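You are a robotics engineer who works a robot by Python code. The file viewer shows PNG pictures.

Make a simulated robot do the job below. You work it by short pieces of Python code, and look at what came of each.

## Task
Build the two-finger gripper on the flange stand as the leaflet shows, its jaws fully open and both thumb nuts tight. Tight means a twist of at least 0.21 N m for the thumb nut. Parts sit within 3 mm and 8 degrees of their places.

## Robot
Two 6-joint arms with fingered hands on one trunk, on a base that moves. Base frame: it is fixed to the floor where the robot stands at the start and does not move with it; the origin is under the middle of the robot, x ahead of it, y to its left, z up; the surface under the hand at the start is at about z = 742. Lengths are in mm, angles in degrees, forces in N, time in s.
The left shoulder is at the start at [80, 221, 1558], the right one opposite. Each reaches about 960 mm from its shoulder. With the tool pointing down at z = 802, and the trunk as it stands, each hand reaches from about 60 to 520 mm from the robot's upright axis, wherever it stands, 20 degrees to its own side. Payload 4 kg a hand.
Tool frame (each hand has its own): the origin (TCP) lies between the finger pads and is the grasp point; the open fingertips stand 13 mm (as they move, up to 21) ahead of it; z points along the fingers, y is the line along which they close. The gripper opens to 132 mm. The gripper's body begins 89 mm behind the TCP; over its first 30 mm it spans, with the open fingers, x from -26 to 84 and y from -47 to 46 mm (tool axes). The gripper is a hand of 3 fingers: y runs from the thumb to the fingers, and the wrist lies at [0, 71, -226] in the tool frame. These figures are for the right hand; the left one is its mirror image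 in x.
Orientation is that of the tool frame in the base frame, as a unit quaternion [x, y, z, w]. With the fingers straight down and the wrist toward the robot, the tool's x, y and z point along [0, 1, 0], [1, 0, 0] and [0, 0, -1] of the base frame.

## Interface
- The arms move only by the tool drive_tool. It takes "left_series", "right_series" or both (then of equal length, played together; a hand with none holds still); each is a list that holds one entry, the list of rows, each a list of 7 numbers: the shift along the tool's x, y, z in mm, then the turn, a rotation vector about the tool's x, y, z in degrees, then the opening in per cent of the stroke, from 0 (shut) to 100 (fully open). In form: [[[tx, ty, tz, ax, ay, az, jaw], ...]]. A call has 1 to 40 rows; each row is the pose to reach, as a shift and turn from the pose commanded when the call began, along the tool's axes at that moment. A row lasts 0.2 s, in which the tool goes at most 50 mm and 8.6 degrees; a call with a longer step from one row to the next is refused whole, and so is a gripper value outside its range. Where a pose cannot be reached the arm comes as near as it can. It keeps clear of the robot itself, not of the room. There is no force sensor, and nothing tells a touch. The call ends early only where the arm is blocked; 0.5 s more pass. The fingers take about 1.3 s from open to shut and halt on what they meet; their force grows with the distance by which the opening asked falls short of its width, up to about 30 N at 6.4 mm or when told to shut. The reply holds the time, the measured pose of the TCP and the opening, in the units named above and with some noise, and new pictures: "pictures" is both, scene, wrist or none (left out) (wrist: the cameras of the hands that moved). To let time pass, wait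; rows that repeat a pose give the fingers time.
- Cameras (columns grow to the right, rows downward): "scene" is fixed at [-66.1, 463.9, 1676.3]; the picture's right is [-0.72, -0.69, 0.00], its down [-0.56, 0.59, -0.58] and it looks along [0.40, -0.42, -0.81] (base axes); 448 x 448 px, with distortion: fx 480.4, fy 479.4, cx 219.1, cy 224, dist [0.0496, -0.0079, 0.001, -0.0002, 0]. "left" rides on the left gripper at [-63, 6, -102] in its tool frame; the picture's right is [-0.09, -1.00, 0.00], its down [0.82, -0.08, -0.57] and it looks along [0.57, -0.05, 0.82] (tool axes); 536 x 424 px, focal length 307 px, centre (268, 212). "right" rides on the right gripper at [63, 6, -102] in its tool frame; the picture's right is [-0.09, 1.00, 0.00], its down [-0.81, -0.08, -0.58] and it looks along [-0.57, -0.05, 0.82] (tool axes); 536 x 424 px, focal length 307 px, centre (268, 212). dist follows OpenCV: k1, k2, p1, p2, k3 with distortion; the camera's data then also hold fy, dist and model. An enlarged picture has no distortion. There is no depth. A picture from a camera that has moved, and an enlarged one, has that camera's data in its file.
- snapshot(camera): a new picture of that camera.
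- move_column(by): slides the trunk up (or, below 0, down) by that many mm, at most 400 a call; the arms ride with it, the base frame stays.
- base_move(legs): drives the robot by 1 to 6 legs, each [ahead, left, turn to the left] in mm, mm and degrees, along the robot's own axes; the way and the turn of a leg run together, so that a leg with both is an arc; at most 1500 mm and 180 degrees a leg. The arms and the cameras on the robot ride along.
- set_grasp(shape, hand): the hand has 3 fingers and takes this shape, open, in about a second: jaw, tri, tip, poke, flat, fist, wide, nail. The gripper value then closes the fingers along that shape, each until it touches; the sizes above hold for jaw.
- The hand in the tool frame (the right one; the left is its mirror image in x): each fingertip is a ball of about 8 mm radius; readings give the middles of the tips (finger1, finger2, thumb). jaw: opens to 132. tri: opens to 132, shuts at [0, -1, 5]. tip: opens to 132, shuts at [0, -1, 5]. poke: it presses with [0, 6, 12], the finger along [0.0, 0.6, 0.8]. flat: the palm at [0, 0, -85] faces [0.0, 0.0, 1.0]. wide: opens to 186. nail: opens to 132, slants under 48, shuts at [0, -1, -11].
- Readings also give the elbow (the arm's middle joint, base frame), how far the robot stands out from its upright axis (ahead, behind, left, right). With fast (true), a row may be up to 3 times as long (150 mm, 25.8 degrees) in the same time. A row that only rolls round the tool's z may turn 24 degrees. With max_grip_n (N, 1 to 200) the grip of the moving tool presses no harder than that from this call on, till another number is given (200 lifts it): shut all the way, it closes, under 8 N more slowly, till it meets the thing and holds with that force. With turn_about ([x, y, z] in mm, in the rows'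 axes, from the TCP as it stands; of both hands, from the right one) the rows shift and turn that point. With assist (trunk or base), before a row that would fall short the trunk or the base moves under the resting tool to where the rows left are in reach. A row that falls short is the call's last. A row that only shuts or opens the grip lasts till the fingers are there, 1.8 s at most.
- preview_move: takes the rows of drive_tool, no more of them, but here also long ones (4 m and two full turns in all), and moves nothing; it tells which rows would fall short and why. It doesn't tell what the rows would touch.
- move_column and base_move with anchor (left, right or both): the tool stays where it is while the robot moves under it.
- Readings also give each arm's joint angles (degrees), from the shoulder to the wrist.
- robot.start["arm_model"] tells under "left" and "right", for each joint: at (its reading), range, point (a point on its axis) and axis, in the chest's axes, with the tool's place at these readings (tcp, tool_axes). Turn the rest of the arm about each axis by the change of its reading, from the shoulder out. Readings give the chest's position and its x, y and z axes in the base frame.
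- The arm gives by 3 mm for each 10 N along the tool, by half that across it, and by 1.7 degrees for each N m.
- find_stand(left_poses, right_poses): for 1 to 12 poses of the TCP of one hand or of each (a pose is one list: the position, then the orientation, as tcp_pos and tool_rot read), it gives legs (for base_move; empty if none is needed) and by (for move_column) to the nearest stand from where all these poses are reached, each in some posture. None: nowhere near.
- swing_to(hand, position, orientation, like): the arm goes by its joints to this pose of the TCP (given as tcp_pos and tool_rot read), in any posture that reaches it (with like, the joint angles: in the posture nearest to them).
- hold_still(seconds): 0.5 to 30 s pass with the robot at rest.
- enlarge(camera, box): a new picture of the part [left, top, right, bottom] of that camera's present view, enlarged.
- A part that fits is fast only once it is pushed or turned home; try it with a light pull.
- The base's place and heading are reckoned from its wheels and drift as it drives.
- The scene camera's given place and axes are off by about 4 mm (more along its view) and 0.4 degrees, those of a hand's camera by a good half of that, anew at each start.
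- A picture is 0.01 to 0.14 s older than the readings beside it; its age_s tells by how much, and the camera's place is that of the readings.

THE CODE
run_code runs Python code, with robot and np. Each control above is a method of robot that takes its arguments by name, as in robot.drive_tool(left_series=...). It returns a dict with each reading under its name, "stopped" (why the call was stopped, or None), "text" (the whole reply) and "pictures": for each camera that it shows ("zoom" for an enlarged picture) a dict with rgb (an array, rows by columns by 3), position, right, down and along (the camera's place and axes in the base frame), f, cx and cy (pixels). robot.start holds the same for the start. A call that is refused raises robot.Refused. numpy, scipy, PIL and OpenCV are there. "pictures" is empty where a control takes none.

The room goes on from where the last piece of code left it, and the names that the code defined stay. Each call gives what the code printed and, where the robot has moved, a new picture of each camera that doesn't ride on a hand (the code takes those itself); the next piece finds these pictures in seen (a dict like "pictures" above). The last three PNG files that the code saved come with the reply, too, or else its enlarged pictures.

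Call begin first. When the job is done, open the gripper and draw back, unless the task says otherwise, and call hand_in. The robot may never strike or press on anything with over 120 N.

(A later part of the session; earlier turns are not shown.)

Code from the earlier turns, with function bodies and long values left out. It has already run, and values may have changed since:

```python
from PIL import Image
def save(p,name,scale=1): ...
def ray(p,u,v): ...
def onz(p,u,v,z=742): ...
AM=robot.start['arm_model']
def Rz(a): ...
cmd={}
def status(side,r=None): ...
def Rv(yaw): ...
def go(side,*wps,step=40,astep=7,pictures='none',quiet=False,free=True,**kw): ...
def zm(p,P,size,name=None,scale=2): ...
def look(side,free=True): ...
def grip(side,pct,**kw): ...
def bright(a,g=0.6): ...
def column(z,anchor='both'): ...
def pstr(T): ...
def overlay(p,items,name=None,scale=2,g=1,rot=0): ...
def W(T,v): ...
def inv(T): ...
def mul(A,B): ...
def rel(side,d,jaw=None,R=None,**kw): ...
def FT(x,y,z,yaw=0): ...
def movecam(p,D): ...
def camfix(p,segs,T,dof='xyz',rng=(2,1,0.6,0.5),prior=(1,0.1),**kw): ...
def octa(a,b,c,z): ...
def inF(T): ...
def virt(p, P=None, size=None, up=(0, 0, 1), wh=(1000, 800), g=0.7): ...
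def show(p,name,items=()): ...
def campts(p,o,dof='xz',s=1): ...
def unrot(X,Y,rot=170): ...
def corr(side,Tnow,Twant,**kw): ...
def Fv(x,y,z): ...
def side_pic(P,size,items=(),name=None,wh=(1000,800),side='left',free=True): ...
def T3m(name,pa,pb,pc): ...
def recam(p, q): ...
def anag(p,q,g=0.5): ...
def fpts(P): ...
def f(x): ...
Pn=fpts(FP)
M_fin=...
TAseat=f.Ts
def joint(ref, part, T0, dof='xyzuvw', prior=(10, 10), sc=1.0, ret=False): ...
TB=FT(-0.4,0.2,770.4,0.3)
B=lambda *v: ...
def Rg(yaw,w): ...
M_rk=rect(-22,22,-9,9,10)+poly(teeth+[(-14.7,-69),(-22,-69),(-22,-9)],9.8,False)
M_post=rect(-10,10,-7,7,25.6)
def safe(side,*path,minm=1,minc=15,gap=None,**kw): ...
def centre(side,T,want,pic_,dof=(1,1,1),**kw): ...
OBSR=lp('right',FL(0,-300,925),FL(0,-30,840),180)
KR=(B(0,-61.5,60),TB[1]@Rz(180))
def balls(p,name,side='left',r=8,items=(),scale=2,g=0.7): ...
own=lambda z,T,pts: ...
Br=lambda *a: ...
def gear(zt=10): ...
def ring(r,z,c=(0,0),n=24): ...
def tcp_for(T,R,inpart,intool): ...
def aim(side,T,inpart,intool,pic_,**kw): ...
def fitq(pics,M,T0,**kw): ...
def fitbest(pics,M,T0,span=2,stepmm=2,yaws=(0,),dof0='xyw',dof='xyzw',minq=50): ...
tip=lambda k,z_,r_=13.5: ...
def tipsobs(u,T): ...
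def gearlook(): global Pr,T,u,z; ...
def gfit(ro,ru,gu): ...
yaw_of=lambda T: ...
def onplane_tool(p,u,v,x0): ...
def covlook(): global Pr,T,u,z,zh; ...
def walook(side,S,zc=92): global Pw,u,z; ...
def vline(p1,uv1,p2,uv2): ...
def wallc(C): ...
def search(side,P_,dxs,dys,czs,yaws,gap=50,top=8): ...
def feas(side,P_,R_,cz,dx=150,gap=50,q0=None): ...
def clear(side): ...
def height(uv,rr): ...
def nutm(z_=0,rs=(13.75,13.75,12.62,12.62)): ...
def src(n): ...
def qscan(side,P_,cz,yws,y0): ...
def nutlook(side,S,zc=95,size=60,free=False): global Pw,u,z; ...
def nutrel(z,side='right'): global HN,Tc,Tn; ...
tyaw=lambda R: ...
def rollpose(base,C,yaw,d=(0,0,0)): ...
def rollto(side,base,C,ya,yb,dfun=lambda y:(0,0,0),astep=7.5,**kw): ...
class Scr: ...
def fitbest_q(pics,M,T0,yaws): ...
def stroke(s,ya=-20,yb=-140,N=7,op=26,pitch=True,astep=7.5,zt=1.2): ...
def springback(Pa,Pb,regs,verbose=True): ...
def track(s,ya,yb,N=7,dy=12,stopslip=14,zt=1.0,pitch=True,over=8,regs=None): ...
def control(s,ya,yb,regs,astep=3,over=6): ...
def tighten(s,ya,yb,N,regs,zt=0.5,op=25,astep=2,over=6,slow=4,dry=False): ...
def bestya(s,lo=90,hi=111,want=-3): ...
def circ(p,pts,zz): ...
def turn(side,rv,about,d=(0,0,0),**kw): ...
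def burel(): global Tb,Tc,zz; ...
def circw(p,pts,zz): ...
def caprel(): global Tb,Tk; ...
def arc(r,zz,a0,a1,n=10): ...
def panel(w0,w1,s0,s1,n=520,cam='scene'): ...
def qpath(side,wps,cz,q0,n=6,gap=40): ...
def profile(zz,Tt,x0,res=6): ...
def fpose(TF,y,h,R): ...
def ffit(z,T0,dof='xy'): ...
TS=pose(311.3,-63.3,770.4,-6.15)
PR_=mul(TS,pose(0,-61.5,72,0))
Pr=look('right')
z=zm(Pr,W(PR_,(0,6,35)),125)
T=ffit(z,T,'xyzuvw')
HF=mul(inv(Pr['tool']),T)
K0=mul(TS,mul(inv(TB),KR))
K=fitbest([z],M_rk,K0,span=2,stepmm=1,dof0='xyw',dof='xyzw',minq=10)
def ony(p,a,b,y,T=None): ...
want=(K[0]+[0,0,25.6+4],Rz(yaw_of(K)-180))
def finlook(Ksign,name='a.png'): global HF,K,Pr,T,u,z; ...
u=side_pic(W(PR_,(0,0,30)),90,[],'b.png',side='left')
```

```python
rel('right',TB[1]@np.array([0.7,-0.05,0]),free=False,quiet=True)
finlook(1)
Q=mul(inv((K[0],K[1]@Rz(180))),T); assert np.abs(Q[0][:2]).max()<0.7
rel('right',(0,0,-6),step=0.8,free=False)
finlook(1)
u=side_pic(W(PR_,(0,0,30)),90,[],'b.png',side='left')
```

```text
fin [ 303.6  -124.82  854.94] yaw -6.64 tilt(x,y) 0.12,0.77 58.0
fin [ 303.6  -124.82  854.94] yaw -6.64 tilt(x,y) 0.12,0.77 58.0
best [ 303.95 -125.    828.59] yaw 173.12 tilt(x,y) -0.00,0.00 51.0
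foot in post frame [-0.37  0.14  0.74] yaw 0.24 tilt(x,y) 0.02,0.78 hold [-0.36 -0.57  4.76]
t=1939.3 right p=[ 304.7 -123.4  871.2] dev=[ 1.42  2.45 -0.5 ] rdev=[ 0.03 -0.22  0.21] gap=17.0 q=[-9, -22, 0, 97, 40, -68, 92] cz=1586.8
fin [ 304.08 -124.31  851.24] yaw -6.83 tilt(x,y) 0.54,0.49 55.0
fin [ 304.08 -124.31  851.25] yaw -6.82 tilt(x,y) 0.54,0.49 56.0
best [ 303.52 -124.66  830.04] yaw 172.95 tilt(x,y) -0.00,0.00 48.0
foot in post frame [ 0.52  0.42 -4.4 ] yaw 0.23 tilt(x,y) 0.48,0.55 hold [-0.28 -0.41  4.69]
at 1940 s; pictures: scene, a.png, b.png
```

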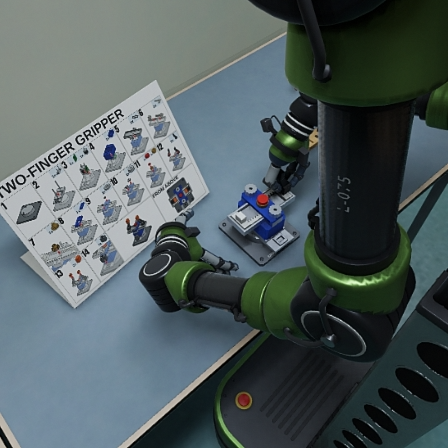

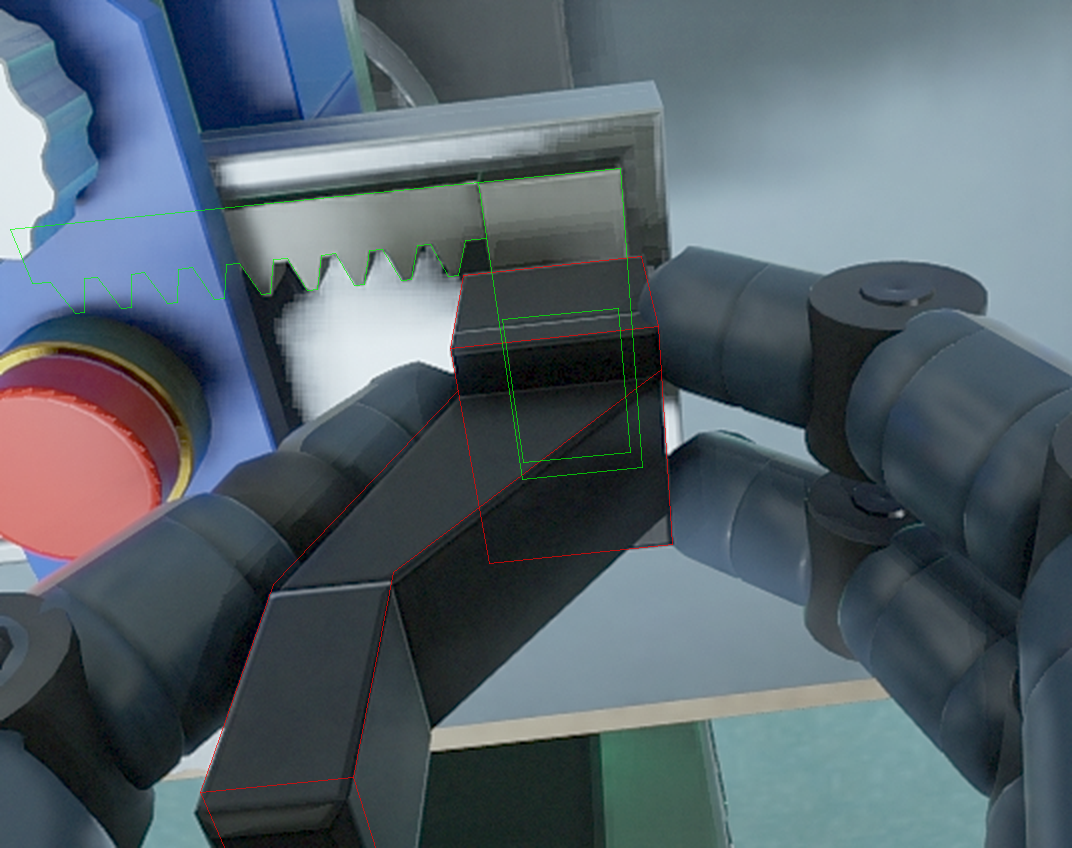

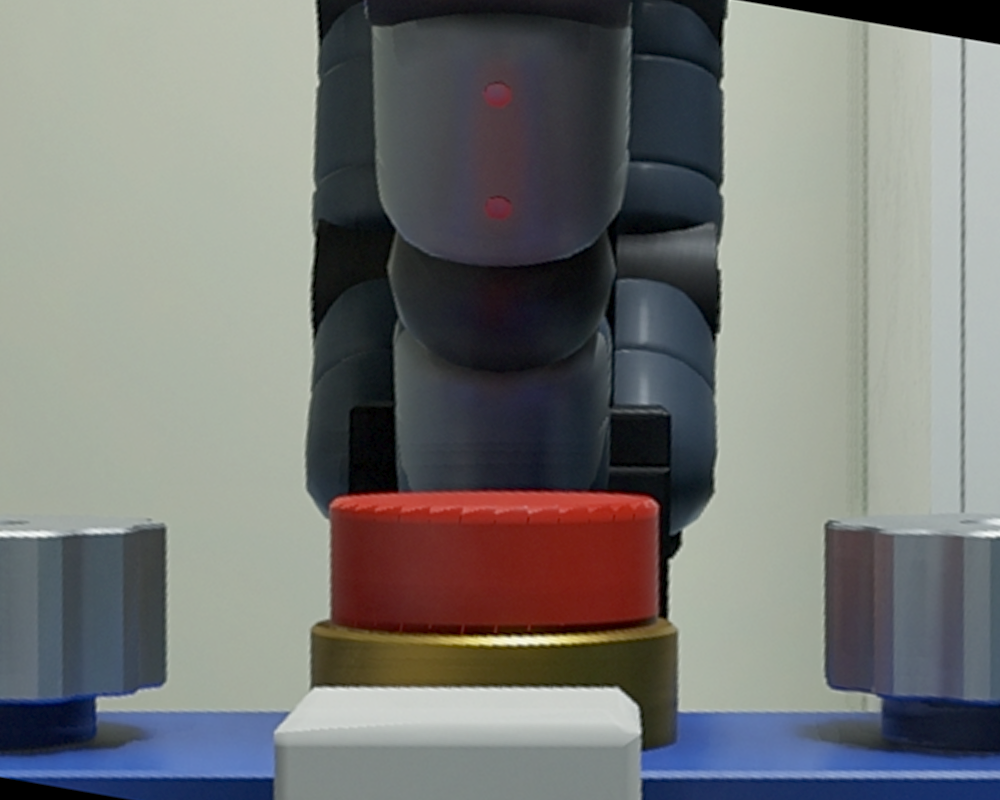

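```python
rel('right',TB[1]@np.array([-0.2,-0.2,-10]),step=1.0,free=False)
finlook(1)
u=side_pic(W(PR_,(0,0,30)),90,[],'b.png',side='left')
```

```text
t=1942.7 right p=[ 303.3 -124.5  863.3] dev=[0.24 1.54 1.6 ] rdev=[ 0.14 -0.22  0.21] gap=16.3 q=[-9, -22, 0, 96, 40, -67, 91] cz=1586.8
fin [ 304.86 -125.06  843.05] yaw -4.47 tilt(x,y) 1.59,0.74 58.0
fin [ 304.7  -124.87  842.2 ] yaw -4.95 tilt(x,y) 1.32,0.08 55.0
best [ 304.7  -124.58  829.28] yaw 173.28 tilt(x,y) -0.00,0.00 48.0
foot in post frame [  0.03  -0.29 -12.68] yaw 1.77 tilt(x,y) 1.30,0.24 hold [-0.44 -0.07  4.56]
at 1944 s; pictures: scene, a.png, b.png
```

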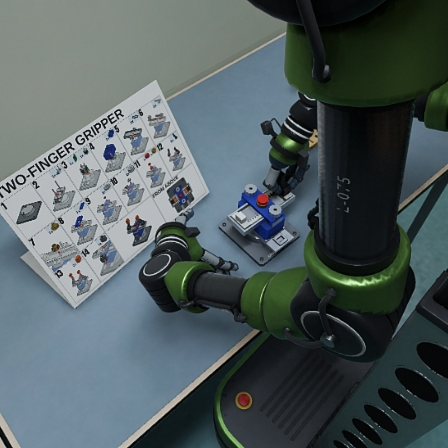

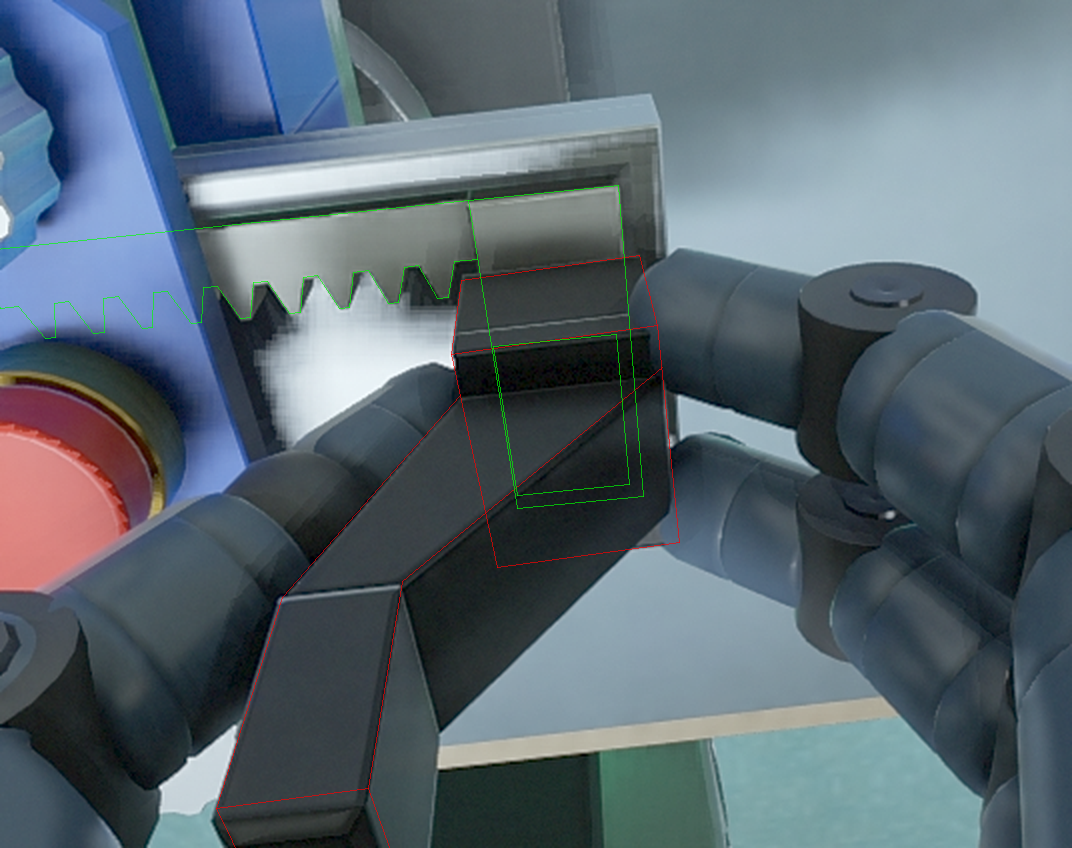

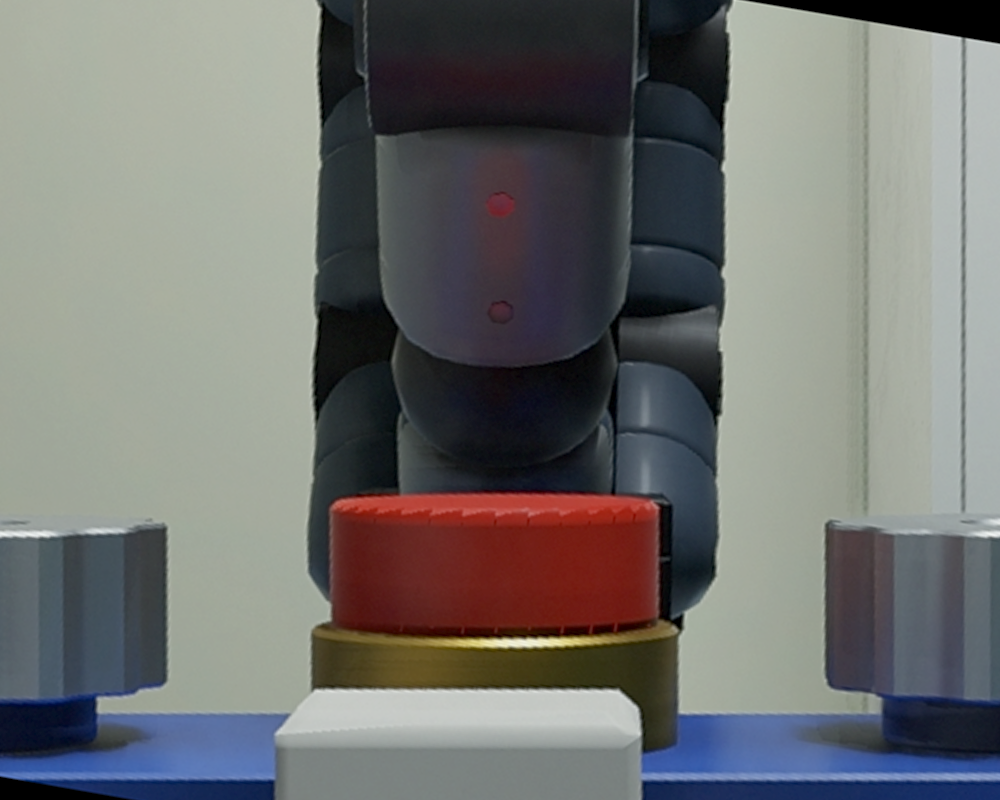

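```python
grip('right',25)
finlook(1)
u=side_pic(W(PR_,(0,0,30)),90,[],'b.png',side='left')
```

```text
grip 25 gap 33.4 [[12.2, 24.5, 5.4], [-12.5, 24.3, 5.1], [0.6, -25.2, 3.7]] 
fin [ 304.98 -124.61  844.56] yaw -6.83 tilt(x,y) 0.43,0.12 69.0
fin [ 305.17 -124.58  845.08] yaw -6.93 tilt(x,y) 0.57,0.18 70.0
best [ 304.57 -124.34  831.  ] yaw 173.16 tilt(x,y) -0.00,0.00 45.0
foot in post frame [  0.62  -0.17 -11.52] yaw -0.10 tilt(x,y) 0.55,0.25 hold [ 0.59 -0.6   2.95]
at 1946 s; pictures: scene, a.png, b.png
```

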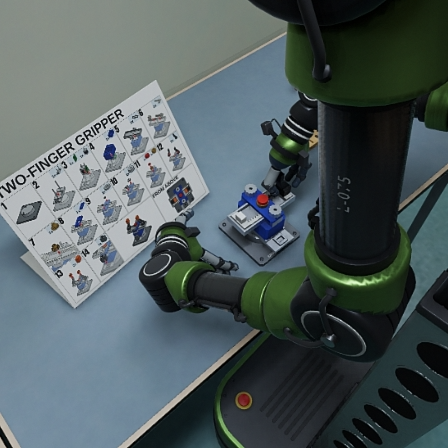

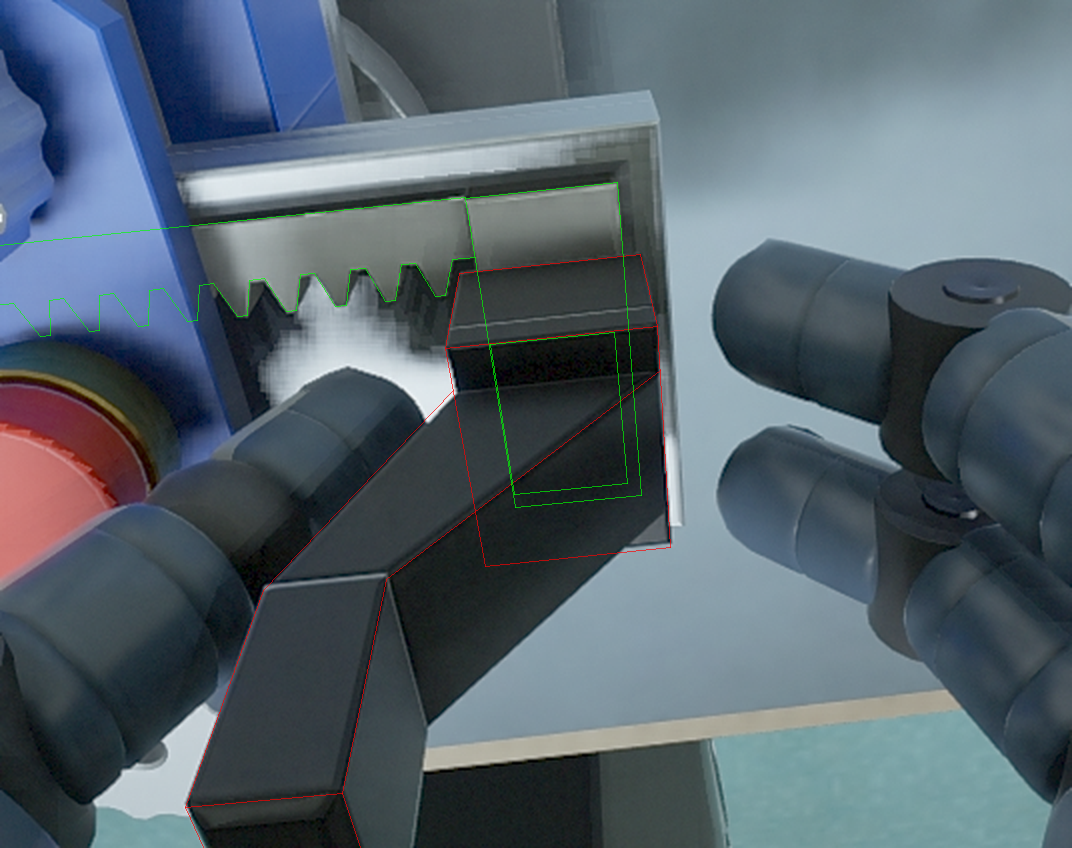

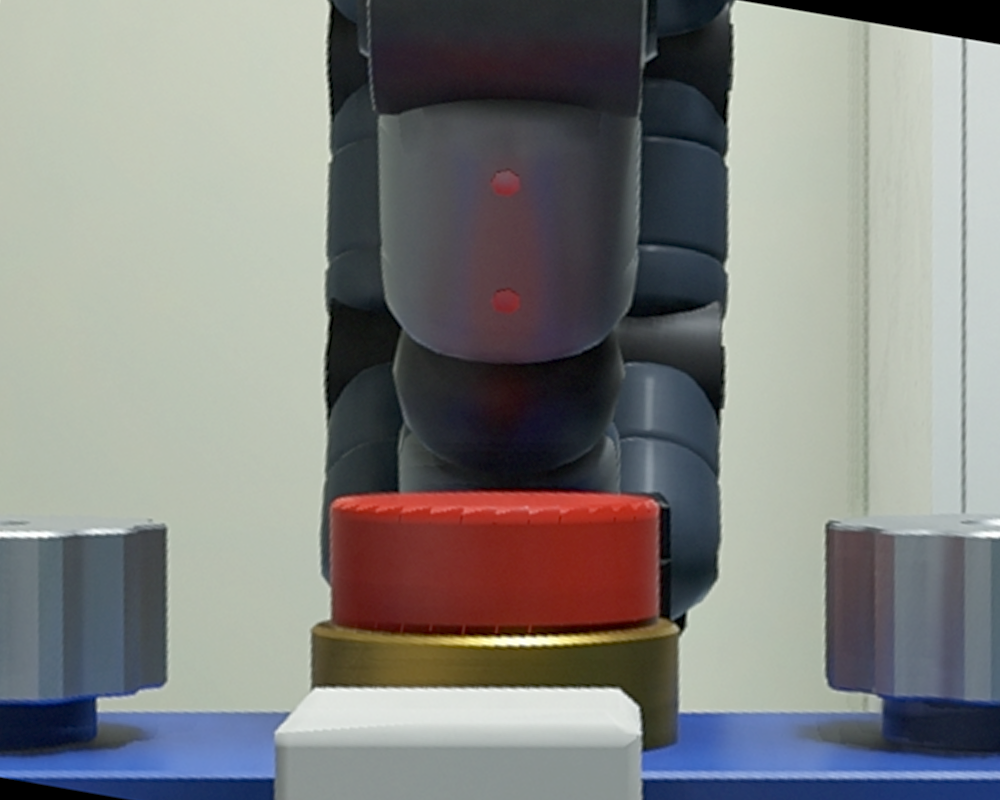

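```python
TF1=(T[0].copy(),Rz(yaw_of(T))); Rf=cmd['right'][1]
off=cmd['right'][0]-Pr['tool'][0]
grip('right',30)
def fwp(TF,y,h,R,off=0): p,R=fpose(TF,y,h,R); return (p+off,R)
safe('right',fwp(TF1,1,26,Rf,off),fwp(TF1,12,50,Rf,off),fwp(TF1,14,100,Rf,off),gap=42,step=6)
safe('right',((330,-215,945),Rv(-100)),gap=42); grip('right',100,max_grip_n=200)
safe('right',(OBSR[0]+[0,-10,25],OBSR[1]),OBSR)
u=side_pic(W(TS,(0,-72,85)),70,[],'a.png',side='right')
u2=side_pic(W(TS,(0,-61,100)),130,[],'b.png',side='left')
```

```text
grip 30 gap 39.5 [[11.7, 28.1, 4.6], [-12.1, 26.4, 5.6], [-0.6, -28.8, 3.5]] 
t=1950.2 right p=[ 304.5 -110.1  949.8] dev=[-1.06  1.32  2.55] rdev=[ 0.13 -0.34  0.21] gap=39.3 q=[-12, -25, 0, 112, 37, -76, 103] cz=1586.8
t=1951.4 right p=[ 329.7 -212.4  945.6] dev=[-0.3  2.6  0.6] rdev=[ 0.1  -0.12  0.02] gap=39.4 q=[15, -21, 0, 108, 40, -91, 84] cz=1587.4
 grip 100 gap 131.7 [[11.8, 74.5, 4.1], [-11.7, 73.1, 4.6], [0.3, -75.5, 4.4]] 
t=1955.9 right p=[ 296.7 -248.9  885.1] dev=[1.21 2.86 2.82] rdev=[-0.06 -0.21  0.16] gap=131.8 q=[52, -20, 0, 88, 58, -74, 122] cz=1586.8
at 1957 s; pictures: scene, a.png, b.png
```

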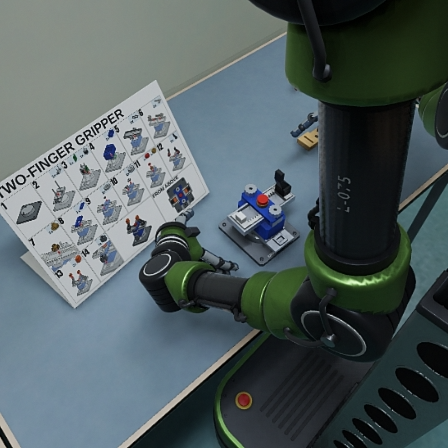

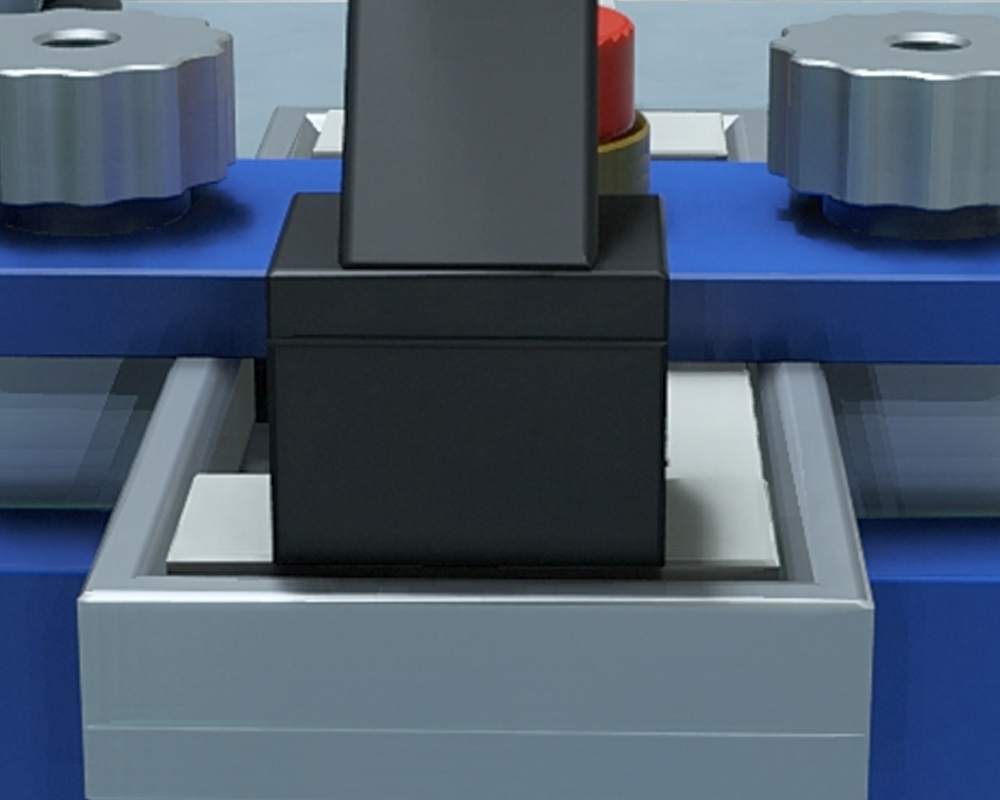

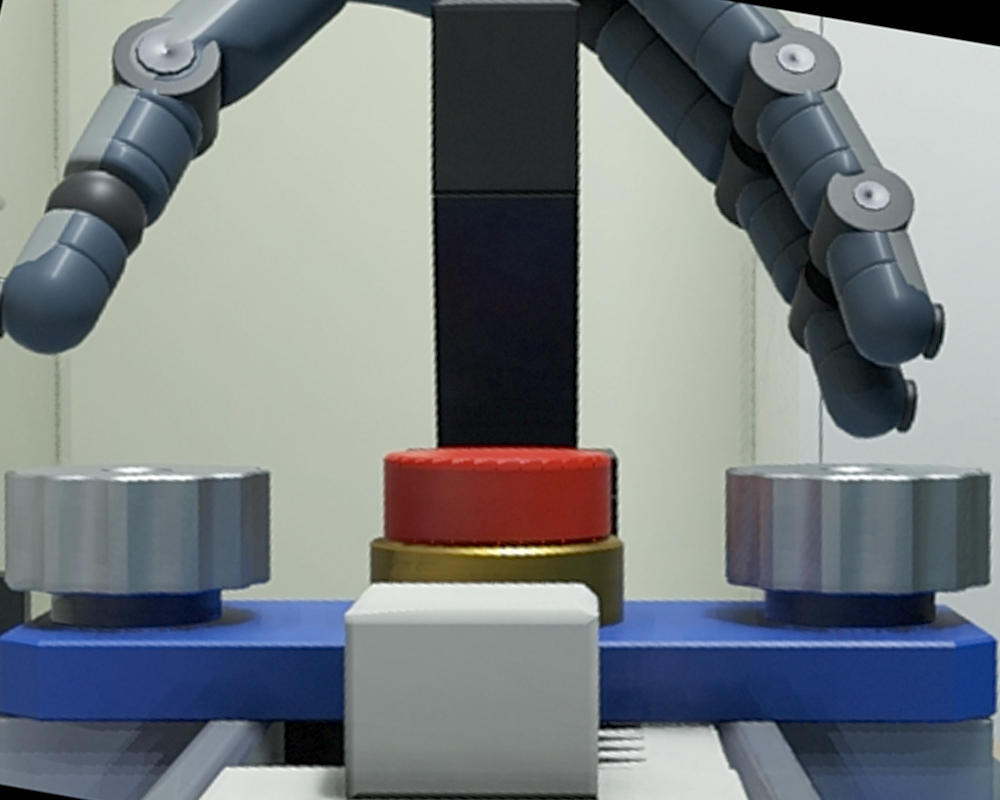

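```python
print('foot bottom',ony(u,468,566,-72.4),'foot top',ony(u,468,275,-72.4),'rack head edge',ony(u,220,564,-70.5),ony(u,720,567,-70.5),'wall top outer',ony(u,468,604,-75.5),'wall inner',ony(u,468,580,-71.8))
print('left view: tip top',ony(u2,505,3,-37.7),'tip base',ony(u2,505,194,-37.7),'foot top',ony(u2,612,450,-50.6),'near post top',ony(u2,472,612,68.5),'near post base',ony(u2,472,795,68.5),'cover top',ony(u2,300,645,20),'cover bottom',ony(u2,300,718,20))
print(u['position'],W(inv(TS),u['position']))
z=zm(look('right'),W(TS,(8,-72,71)),28); v=virt(z,W(TS,(8,-72,71)),26,wh=(1000,600)); v['rgb']=bright(v['rgb'],0.55); show(v,'a.png',[])
```

```text
foot bottom [ -2.26 -72.4   72.71] foot top [ -2.2  -72.4   94.19] rack head edge [-20.13 -70.5   71.98] [ 15.7  -70.5   72.07] wall top outer [ -2.17 -75.5   71.04] wall inner [ -2.29 -71.8   71.41]
left view: tip top [ -0.91 -37.7  148.29] tip base [ -0.91 -37.7  125.34] foot top [-14.23 -50.6   93.93] near post top [ 0.52 68.5  86.05] near post base [ 0.52 68.5  71.57] cover top [18.59 20.   77.66] cover bottom [18.6  20.   70.47]
[ 284.75 -358.85  928.75] [   5.27 -296.69  158.35]
at 1957 s; pictures: scene, a.png
```

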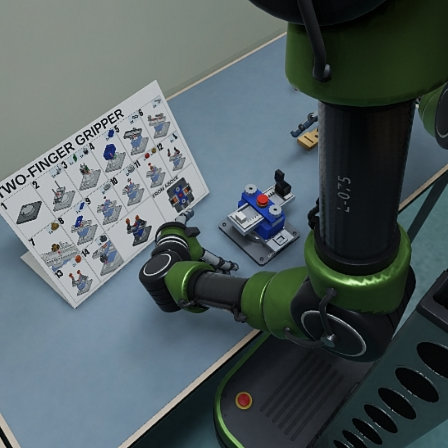

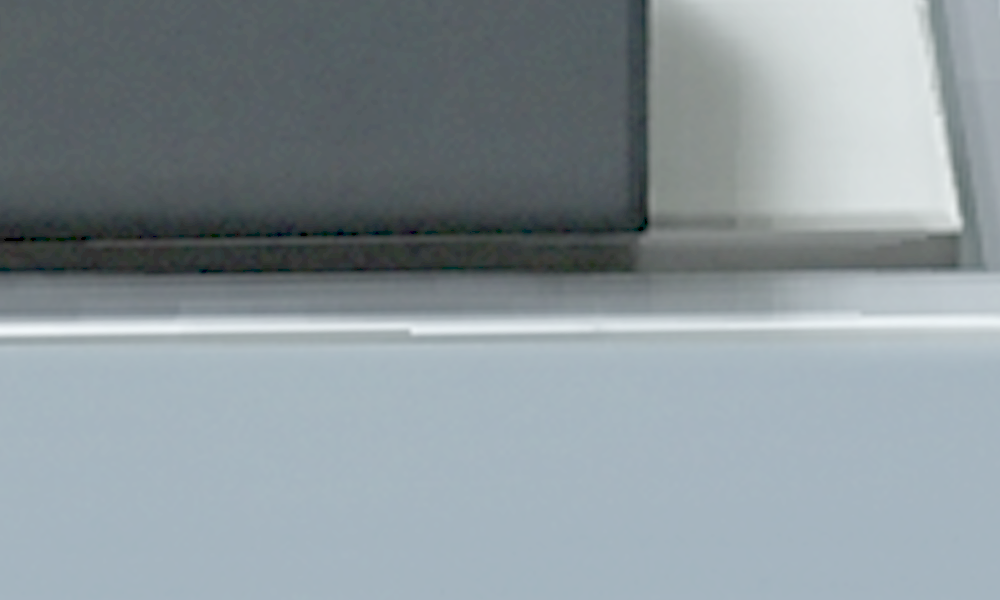

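```python
import inspect
status()
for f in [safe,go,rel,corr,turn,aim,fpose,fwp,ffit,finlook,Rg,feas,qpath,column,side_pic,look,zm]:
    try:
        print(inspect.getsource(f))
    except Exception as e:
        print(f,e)
```

```text
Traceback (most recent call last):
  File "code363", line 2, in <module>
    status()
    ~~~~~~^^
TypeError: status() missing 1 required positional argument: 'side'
at 1957 s; pictures: none, as the robot has not moved
```

```python
import inspect
status('left');status('right')
```

```text
t=1957.4 left p=[327.6  86.6 845.9] dev=[0.55 0.34 0.49] rdev=[ 0.   -0.06 -0.01] gap=130.9 q=[11, -20, 0, 75, 87, -49, 109] cz=1586.8
t=1957.4 right p=[ 296.5 -249.   885.2] dev=[-0.43  0.8   0.49] rdev=[-0.06 -0.13  0.1 ] gap=131.8 q=[52, -20, 0, 88, 58, -74, 122] cz=1586.8
at 1957 s; pictures: none, as the robot has not moved
```

```python
print(pstr(TAseat))
q0=[10,0,0,80,40,-80,90]
q=qpath('right',[((450,-270,845),y) for y in range(-95,86,30)],1587,q0)
for cz in (1560,1540,1505,1470):
    print(cz); qpath('right',[((450,-270,845),85),((420,-350,870),85),((400,-420,857),85),((400,-433,765),85)],cz,q)
r=robot.snapshot(camera='scene'); Image.fromarray(r['pictures']['scene']['rgb']).resize((896,896),Image.LANCZOS).save('a.png')
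print(AM['right']['range'])
```

```text
[ 399.22 -433.96  744.6 ] yaw -4.60 tilt(x,y) -0.00,0.00
   [ 450 -270  845] -95 [18, 6, 0, 65, 39, -84, 68] m 31 leaf 160 e 0.0
   [ 450 -270  845] -65 [16, 11, 0, 58, 29, -97, 45] m 18 leaf 162 e 0.0
   [ 450 -270  845] -35 [12, 16, 0, 52, 15, -105, 22] m 10 leaf 144 e 0.0
   [ 450 -270  845] -5 [7, 17, 0, 50, -2, -107, -2] m 8 leaf 148 e 0.0
   [ 450 -270  845] 25 [3, 15, 0, 53, -18, -104, -26] m 11 leaf 137 e 0.0
   [ 450 -270  845] 55 [-1, 10, 0, 59, -31, -95, -50] m 20 leaf 130 e 0.0
   [ 450 -270  845] 85 [-3, 4, 0, 67, -40, -81, -72] m 34 leaf 145 e 0.0
1560
   [ 450 -270  845] 85 [-3, 2, 0, 74, -40, -85, -75] m 30 leaf 145 e 0.0
   [ 420 -350  870] 85 [10, -3, 0, 84, -40, -80, -88] m 35 leaf 226 e 0.0
   [ 400 -420  857] 85 [22, -2, 0, 81, -41, -71, -96] m 44 leaf 285 e 0.0
   [ 400 -433  765] 85 [24, 6, 0, 54, -47, -56, -83] m 52 leaf 270 e 0.0
1540
   [ 450 -270  845] 85 [-3, 1, 0, 79, -40, -87, -78] m 28 leaf 145 e 0.0
   [ 420 -350  870] 85 [10, -3, 0, 88, -40, -83, -91] m 32 leaf 226 e 0.0
   [ 400 -420  857] 85 [22, -3, 0, 86, -40, -74, -98] m 41 leaf 285 e 0.0
   [ 400 -433  765] 85 [24, 4, 0, 61, -45, -59, -87] m 56 leaf 270 e 0.0
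1505
   [ 450 -270  845] 85 [-3, 0, 0, 86, -40, -92, -82] m 23 leaf 145 e 0.0
   [ 420 -350  870] 85 [10, -4, 0, 95, -40, -87, -94] m 28 leaf 226 e 0.0
   [ 400 -420  857] 85 [22, -4, 0, 93, -39, -78, -102] m 37 leaf 285 e 0.0
   [ 400 -433  765] 85 [24, 1, 0, 71, -42, -64, -92] m 51 leaf 270 e 0.0
1470
   [ 450 -270  845] 85 [-3, -1, 0, 93, -40, -97, -85] m 18 leaf 145 e 0.0
   [ 420 -350  870] 85 [10, -5, 0, 101, -40, -92, -98] m 23 leaf 226 e 0.0
   [ 400 -420  857] 85 [22, -4, 0, 99, -38, -83, -106] m 32 leaf 285 e 0.0
   [ 400 -433  765] 85 [24, -1, 0, 80, -41, -69, -97] m 46 leaf 270 e 0.0
[[-107.0, 107.0], [-66.0, 124.0], [0.0, 0.0], [2.0, 147.0], [-164.0, 164.0], [-115.0, 115.0], [-172.0, 172.0]]
at 1957 s; pictures: a.png
```

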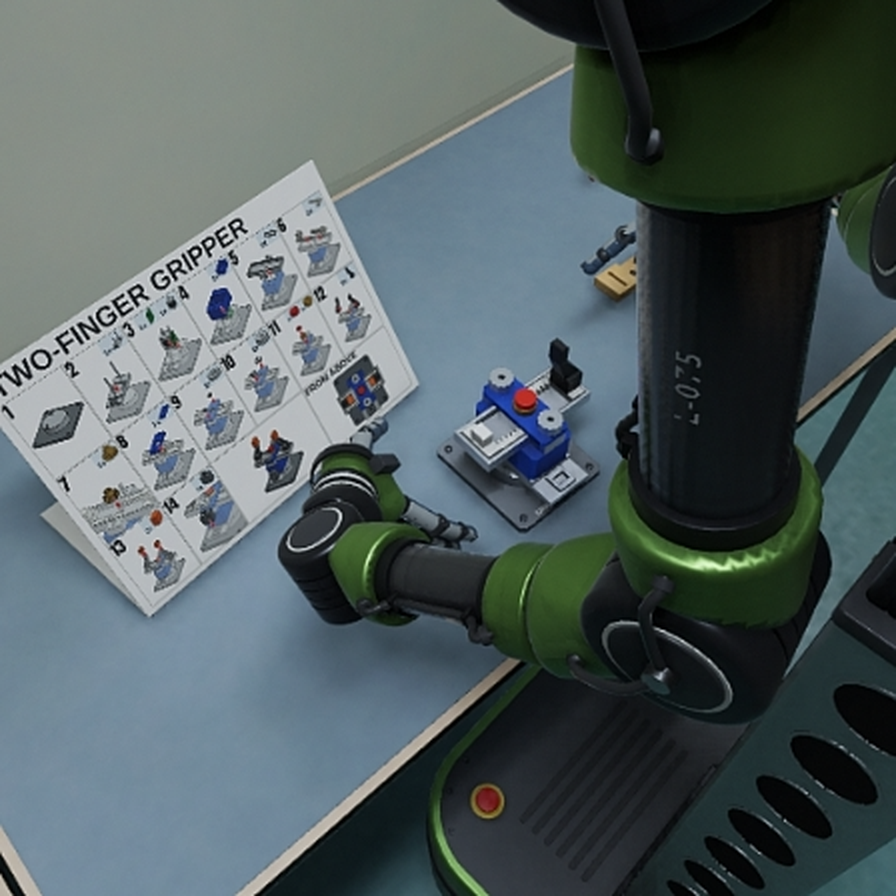

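```python
safe('right',(OBSR[0]+[0,-10,25],OBSR[1]),((400,-280,880),Rv(-95)))
grip('right',31,max_grip_n=10)
safe('right',((450,-280,845),Rv(-60)),((450,-280,845),Rv(-5)),gap=42)
safe('right',((450,-280,845),Rv(40)),((450,-280,850),Rv(85)),gap=42)
column(1530)
TFA=(TAseat[0].copy(),TAseat[1].copy())
Rf=Rv(85.4)
safe('right',((420,-350,870),Rf),(W(TFA,(0,12,112)),Rf),gap=42,step=25)
Pr=look('right'); z=zm(Pr,W(TFA,(0,10,40)),130); overlay(z,[(M_fin,TFA)],'a.png',g=0.45)
save(Pr['rgb'],'b.png') if False else Image.fromarray(Pr['rgb']).save('b.png')
```

```text
t=1960.7 right p=[ 398.5 -279.8  879.8] dev=[-1.5  0.2 -0.2] rdev=[-0.1   0.23  0.19] gap=131.8 q=[23, -5, 0, 83, 38, -92, 69] cz=1587.1
 grip 31 gap 37.9 [[12.1, 26.6, 5.4], [-13.0, 27.3, 4.9], [-0.7, -26.3, 4.2]] 
t=1966.1 right p=[ 448.  -280.9  843.9] dev=[-2.  -0.9 -1.1] rdev=[0.17 0.15 0.06] gap=40.2 q=[9, 16, 0, 51, -3, -107, -4] cz=1587.1
t=1969.4 right p=[ 450.3 -280.1  848.4] dev=[ 0.3 -0.1 -1.6] rdev=[-0.34  0.01  0.07] gap=40.2 q=[-2, 3, 0, 69, -41, -81, -73] cz=1587.1
column [4.4, 1.3, 1531.6] None []
t=1971.3 left p=[326.8  86.5 848. ] dev=[-0.25  0.24  2.59] rdev=[-0.06  0.02 -0.05] gap=130.9 q=[11, -25, 0, 90, 79, -50, 122] cz=1531.9
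t=1971.3 right p=[ 450.6 -280.1  847.9] dev=[ 0.6 -0.1 -2.1] rdev=[-0.34  0.01 -0.04] gap=40.2 q=[-2, 0, 0, 82, -40, -88, -80] cz=1531.9
t=1973.3 right p=[ 401.2 -423.1  858.5] dev=[ 1.02 -1.11  1.9 ] rdev=[0.12 0.11 0.01] gap=40.2 q=[22, -4, 0, 88, -40, -74, -100] cz=1532.2
at 1974 s; pictures: scene, a.png, b.png
```

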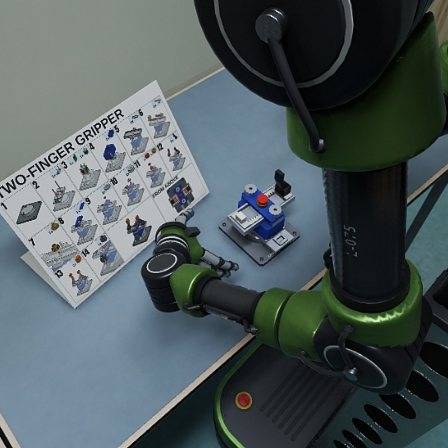

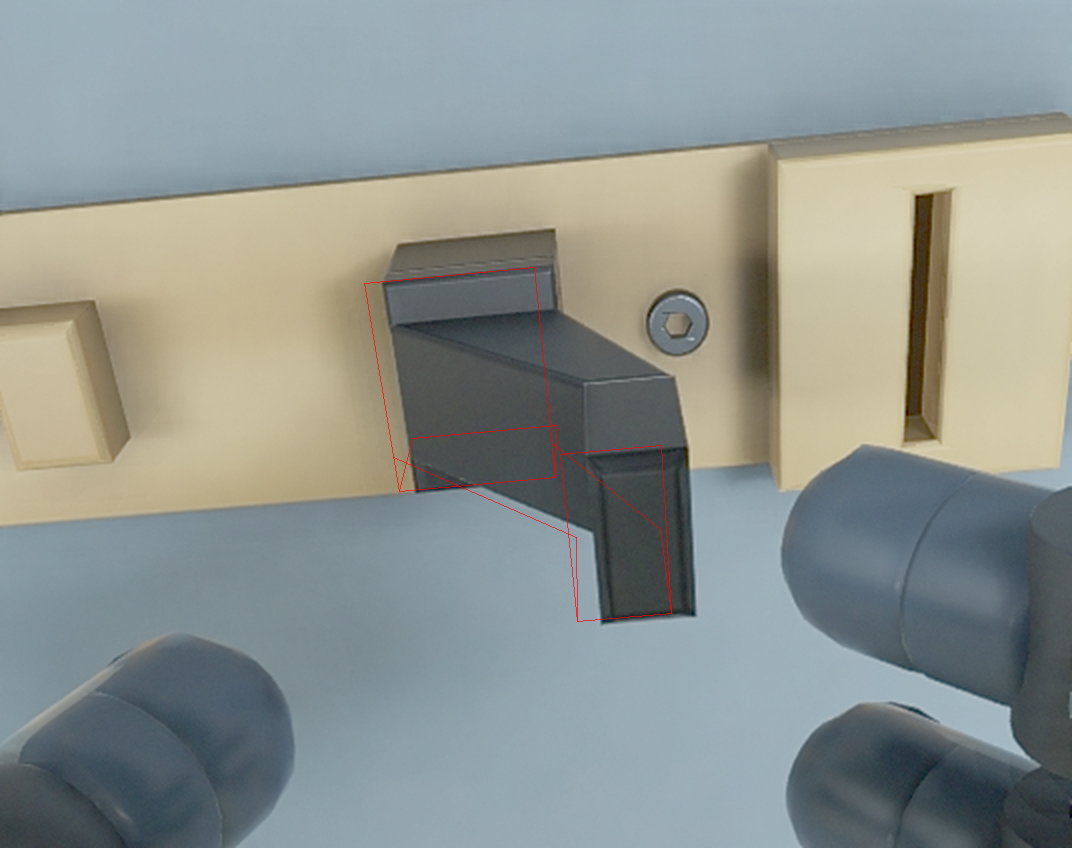

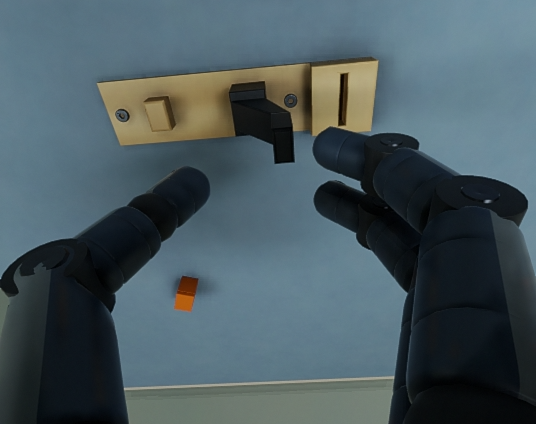

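```python
print(Pn)
T=ffit(z,(TFA[0]+[0,2.5,0],TFA[1]),'xyzw'); T=ffit(z,T,'xyzw')
for zz in (745,750,755,760): print(zz,W(inv(T),onz(z,778,160,zz)),W(inv(T),onz(z,790,488,zz)),W(inv(T),onz(z,768,143,zz)))
overlay(z,[(M_fin,T)],'a.png',g=0.45)
```

```text
{'flb': (np.float64(13.842231738759807), np.float64(10.863179225475593), 0), 'frb': (np.float64(13.842231738759807), np.float64(-10.863179225475593), 0), 'nlb': (np.float64(-13.842231738759807), np.float64(10.863179225475593), 0), 'flt': (np.float64(13.842231738759807), np.float64(10.863179225475593), np.float64(21.58273732976993)), 'frt': (np.float64(13.842231738759807), np.float64(-10.863179225475593), np.float64(21.58273732976993)), 'nrt': (np.float64(-13.842231738759807), np.float64(-10.863179225475593), np.float64(21.58273732976993)), 'sl': (9, np.float64(10.863179225475593), np.float64(21.58273732976993)), 'sr': (9, np.float64(-10.863179225475593), np.float64(21.58273732976993)), 'bl': (9, np.float64(23.785077107568917), np.float64(54.112158829295055)), 'br': (9, np.float64(13.947547543360333), np.float64(54.112158829295055)), 'bnl': (-9, np.float64(23.785077107568917), np.float64(54.112158829295055)), 'bnr': (-9, np.float64(13.947547543360333), np.float64(54.112158829295055)), 'tfl': (9, np.float64(23.785077107568917), np.float64(76.26856643945007)), 'tfr': (9, np.float64(13.947547543360333), np.float64(76.26856643945007)), 'tnr': (-9, np.float64(13.947547543360333), np.float64(76.26856643945007)), 'tnl': (-9, np.float64(23.785077107568917), np.float64(76.26856643945007))}
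fin [ 398.81 -431.43  746.66] yaw -4.63 tilt(x,y) -0.00,0.00 54.0
fin [ 398.79 -431.43  746.7 ] yaw -4.61 tilt(x,y) -0.00,0.00 53.0
745 [ 12.32 152.31  -1.7 ] [138.64 192.83  -1.7 ] [  7.23 148.12  -1.7 ]
750 [ 10.67 149.16   3.3 ] [134.06 188.74   3.3 ] [  5.71 145.06   3.3 ]
755 [  9.03 146.     8.3 ] [129.48 184.64   8.3 ] [  4.18 142.     8.3 ]
760 [  7.39 142.85  13.3 ] [124.9  180.54  13.3 ] [  2.66 138.94  13.3 ]
at 1974 s; pictures: a.png
```

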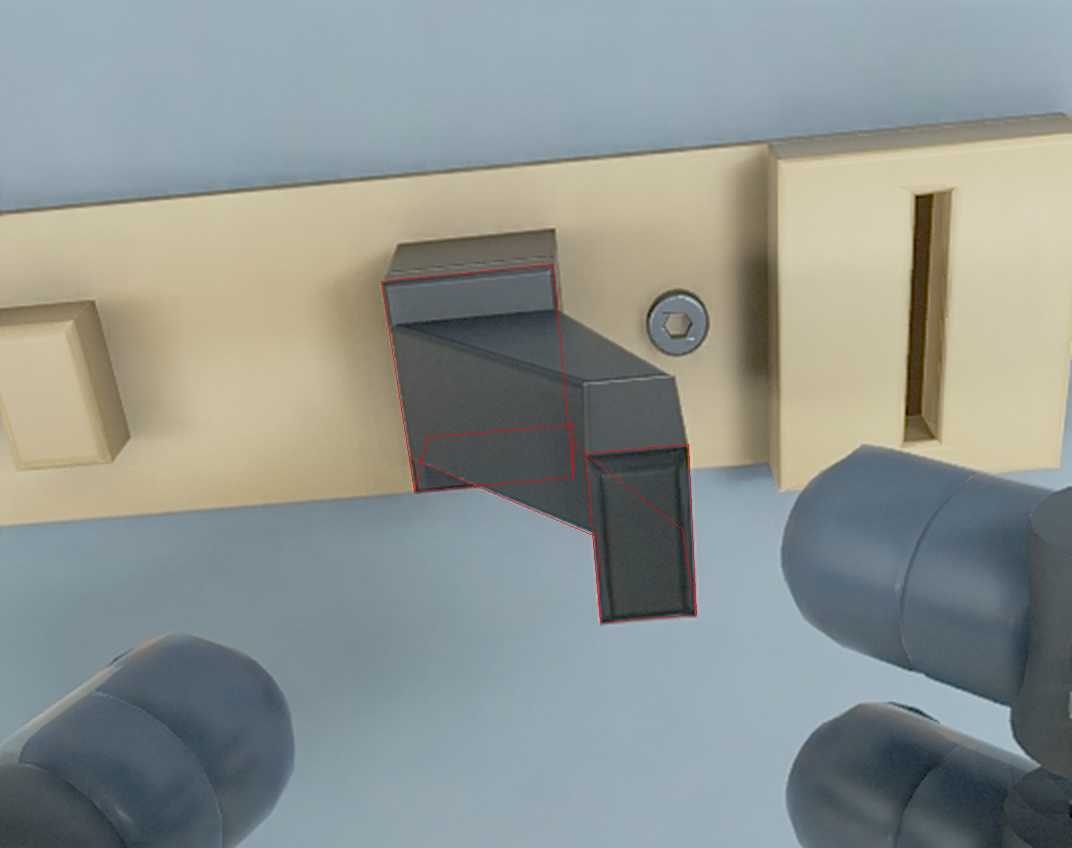

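```python
print('block bottom corner',W(inv(T),onz(z,768/2,143/2,746.5)))
for zz in (750,753,756,760): print(zz,W(inv(T),onz(z,778/2,160/2,zz)),W(inv(T),onz(z,781/2,490/2,zz)))
TFA=T; Rf=Rv(yaw_of(TFA)+90)
safe('right',fpose(TFA,15,95,Rf),fpose(TFA,15,66,Rf),gap=42,step=10)
Pr=look('right'); z=zm(Pr,W(TFA,(0,12,35)),120); T=ffit(z,TFA,'xy'); print(W(inv(Pr['tool']),W(T,(0,15,66))))
balls(z,'a.png','right',items=[(M_fin,T)],g=0.45)
```

```text
block bottom corner [-21.53  40.11  -0.2 ]
750 [-19.96  41.     3.3 ] [25.46 40.98  3.3 ]
753 [-20.51  40.66   6.3 ] [24.26 40.63  6.3 ]
756 [-21.06  40.31   9.3 ] [23.06 40.28  9.3 ]
760 [-21.78  39.85  13.3 ] [21.47 39.82 13.3 ]
t=1975.2 right p=[ 399.  -416.7  815.5] dev=[-0.8  -0.23 -1.7 ] rdev=[0.01 0.23 0.14] gap=40.2 q=[21, -3, 0, 80, -41, -70, -94] cz=1532.2
fin [ 399.09 -432.28  746.7 ] yaw -4.61 tilt(x,y) -0.00,0.00 58.0
[-0.85 -0.77  3.71]
at 1976 s; pictures: scene, a.png
```

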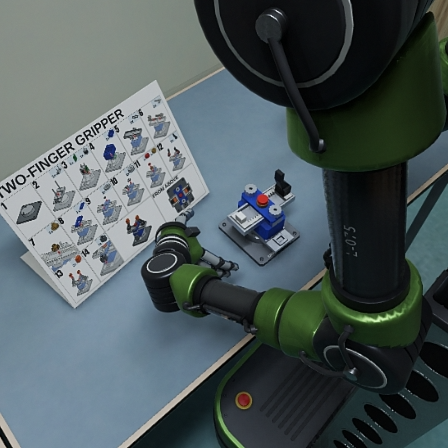

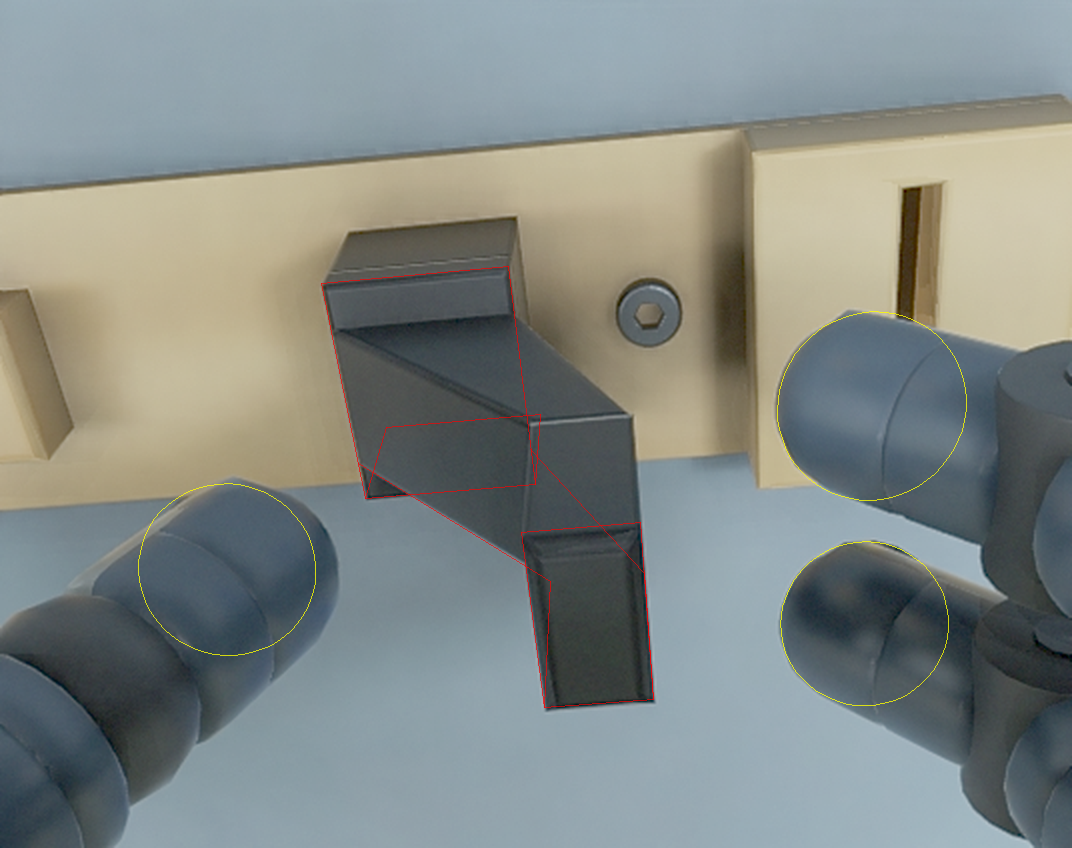

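```python
TFA=T; Rf=Rg(yaw_of(TFA)+90,22)
safe('right',fpose(TFA,12,50,Rf),fpose(TFA,1,26,Rf),gap=42,step=6,astep=2)
Pr=look('right'); z=zm(Pr,W(TFA,(0,8,35)),120)
T=ffit(z,TFA,'xyz'); print(W(inv(Pr['tool']),W(T,(0,0,16))))
balls(z,'a.png','right',items=[(M_fin,T)],g=0.45)
```

```text
t=1977.7 right p=[ 399.8 -431.2  776.3] dev=[ 0.84  0.29 -0.89] rdev=[ 0.   -0.    0.03] gap=40.2 q=[25, 1, 0, 69, -40, -62, -94] cz=1532.2
fin [ 399.53 -432.04  746.43] yaw -4.61 tilt(x,y) -0.00,0.00 46.0
[-0.54 -1.33 14.35]
at 1978 s; pictures: scene, a.png
```

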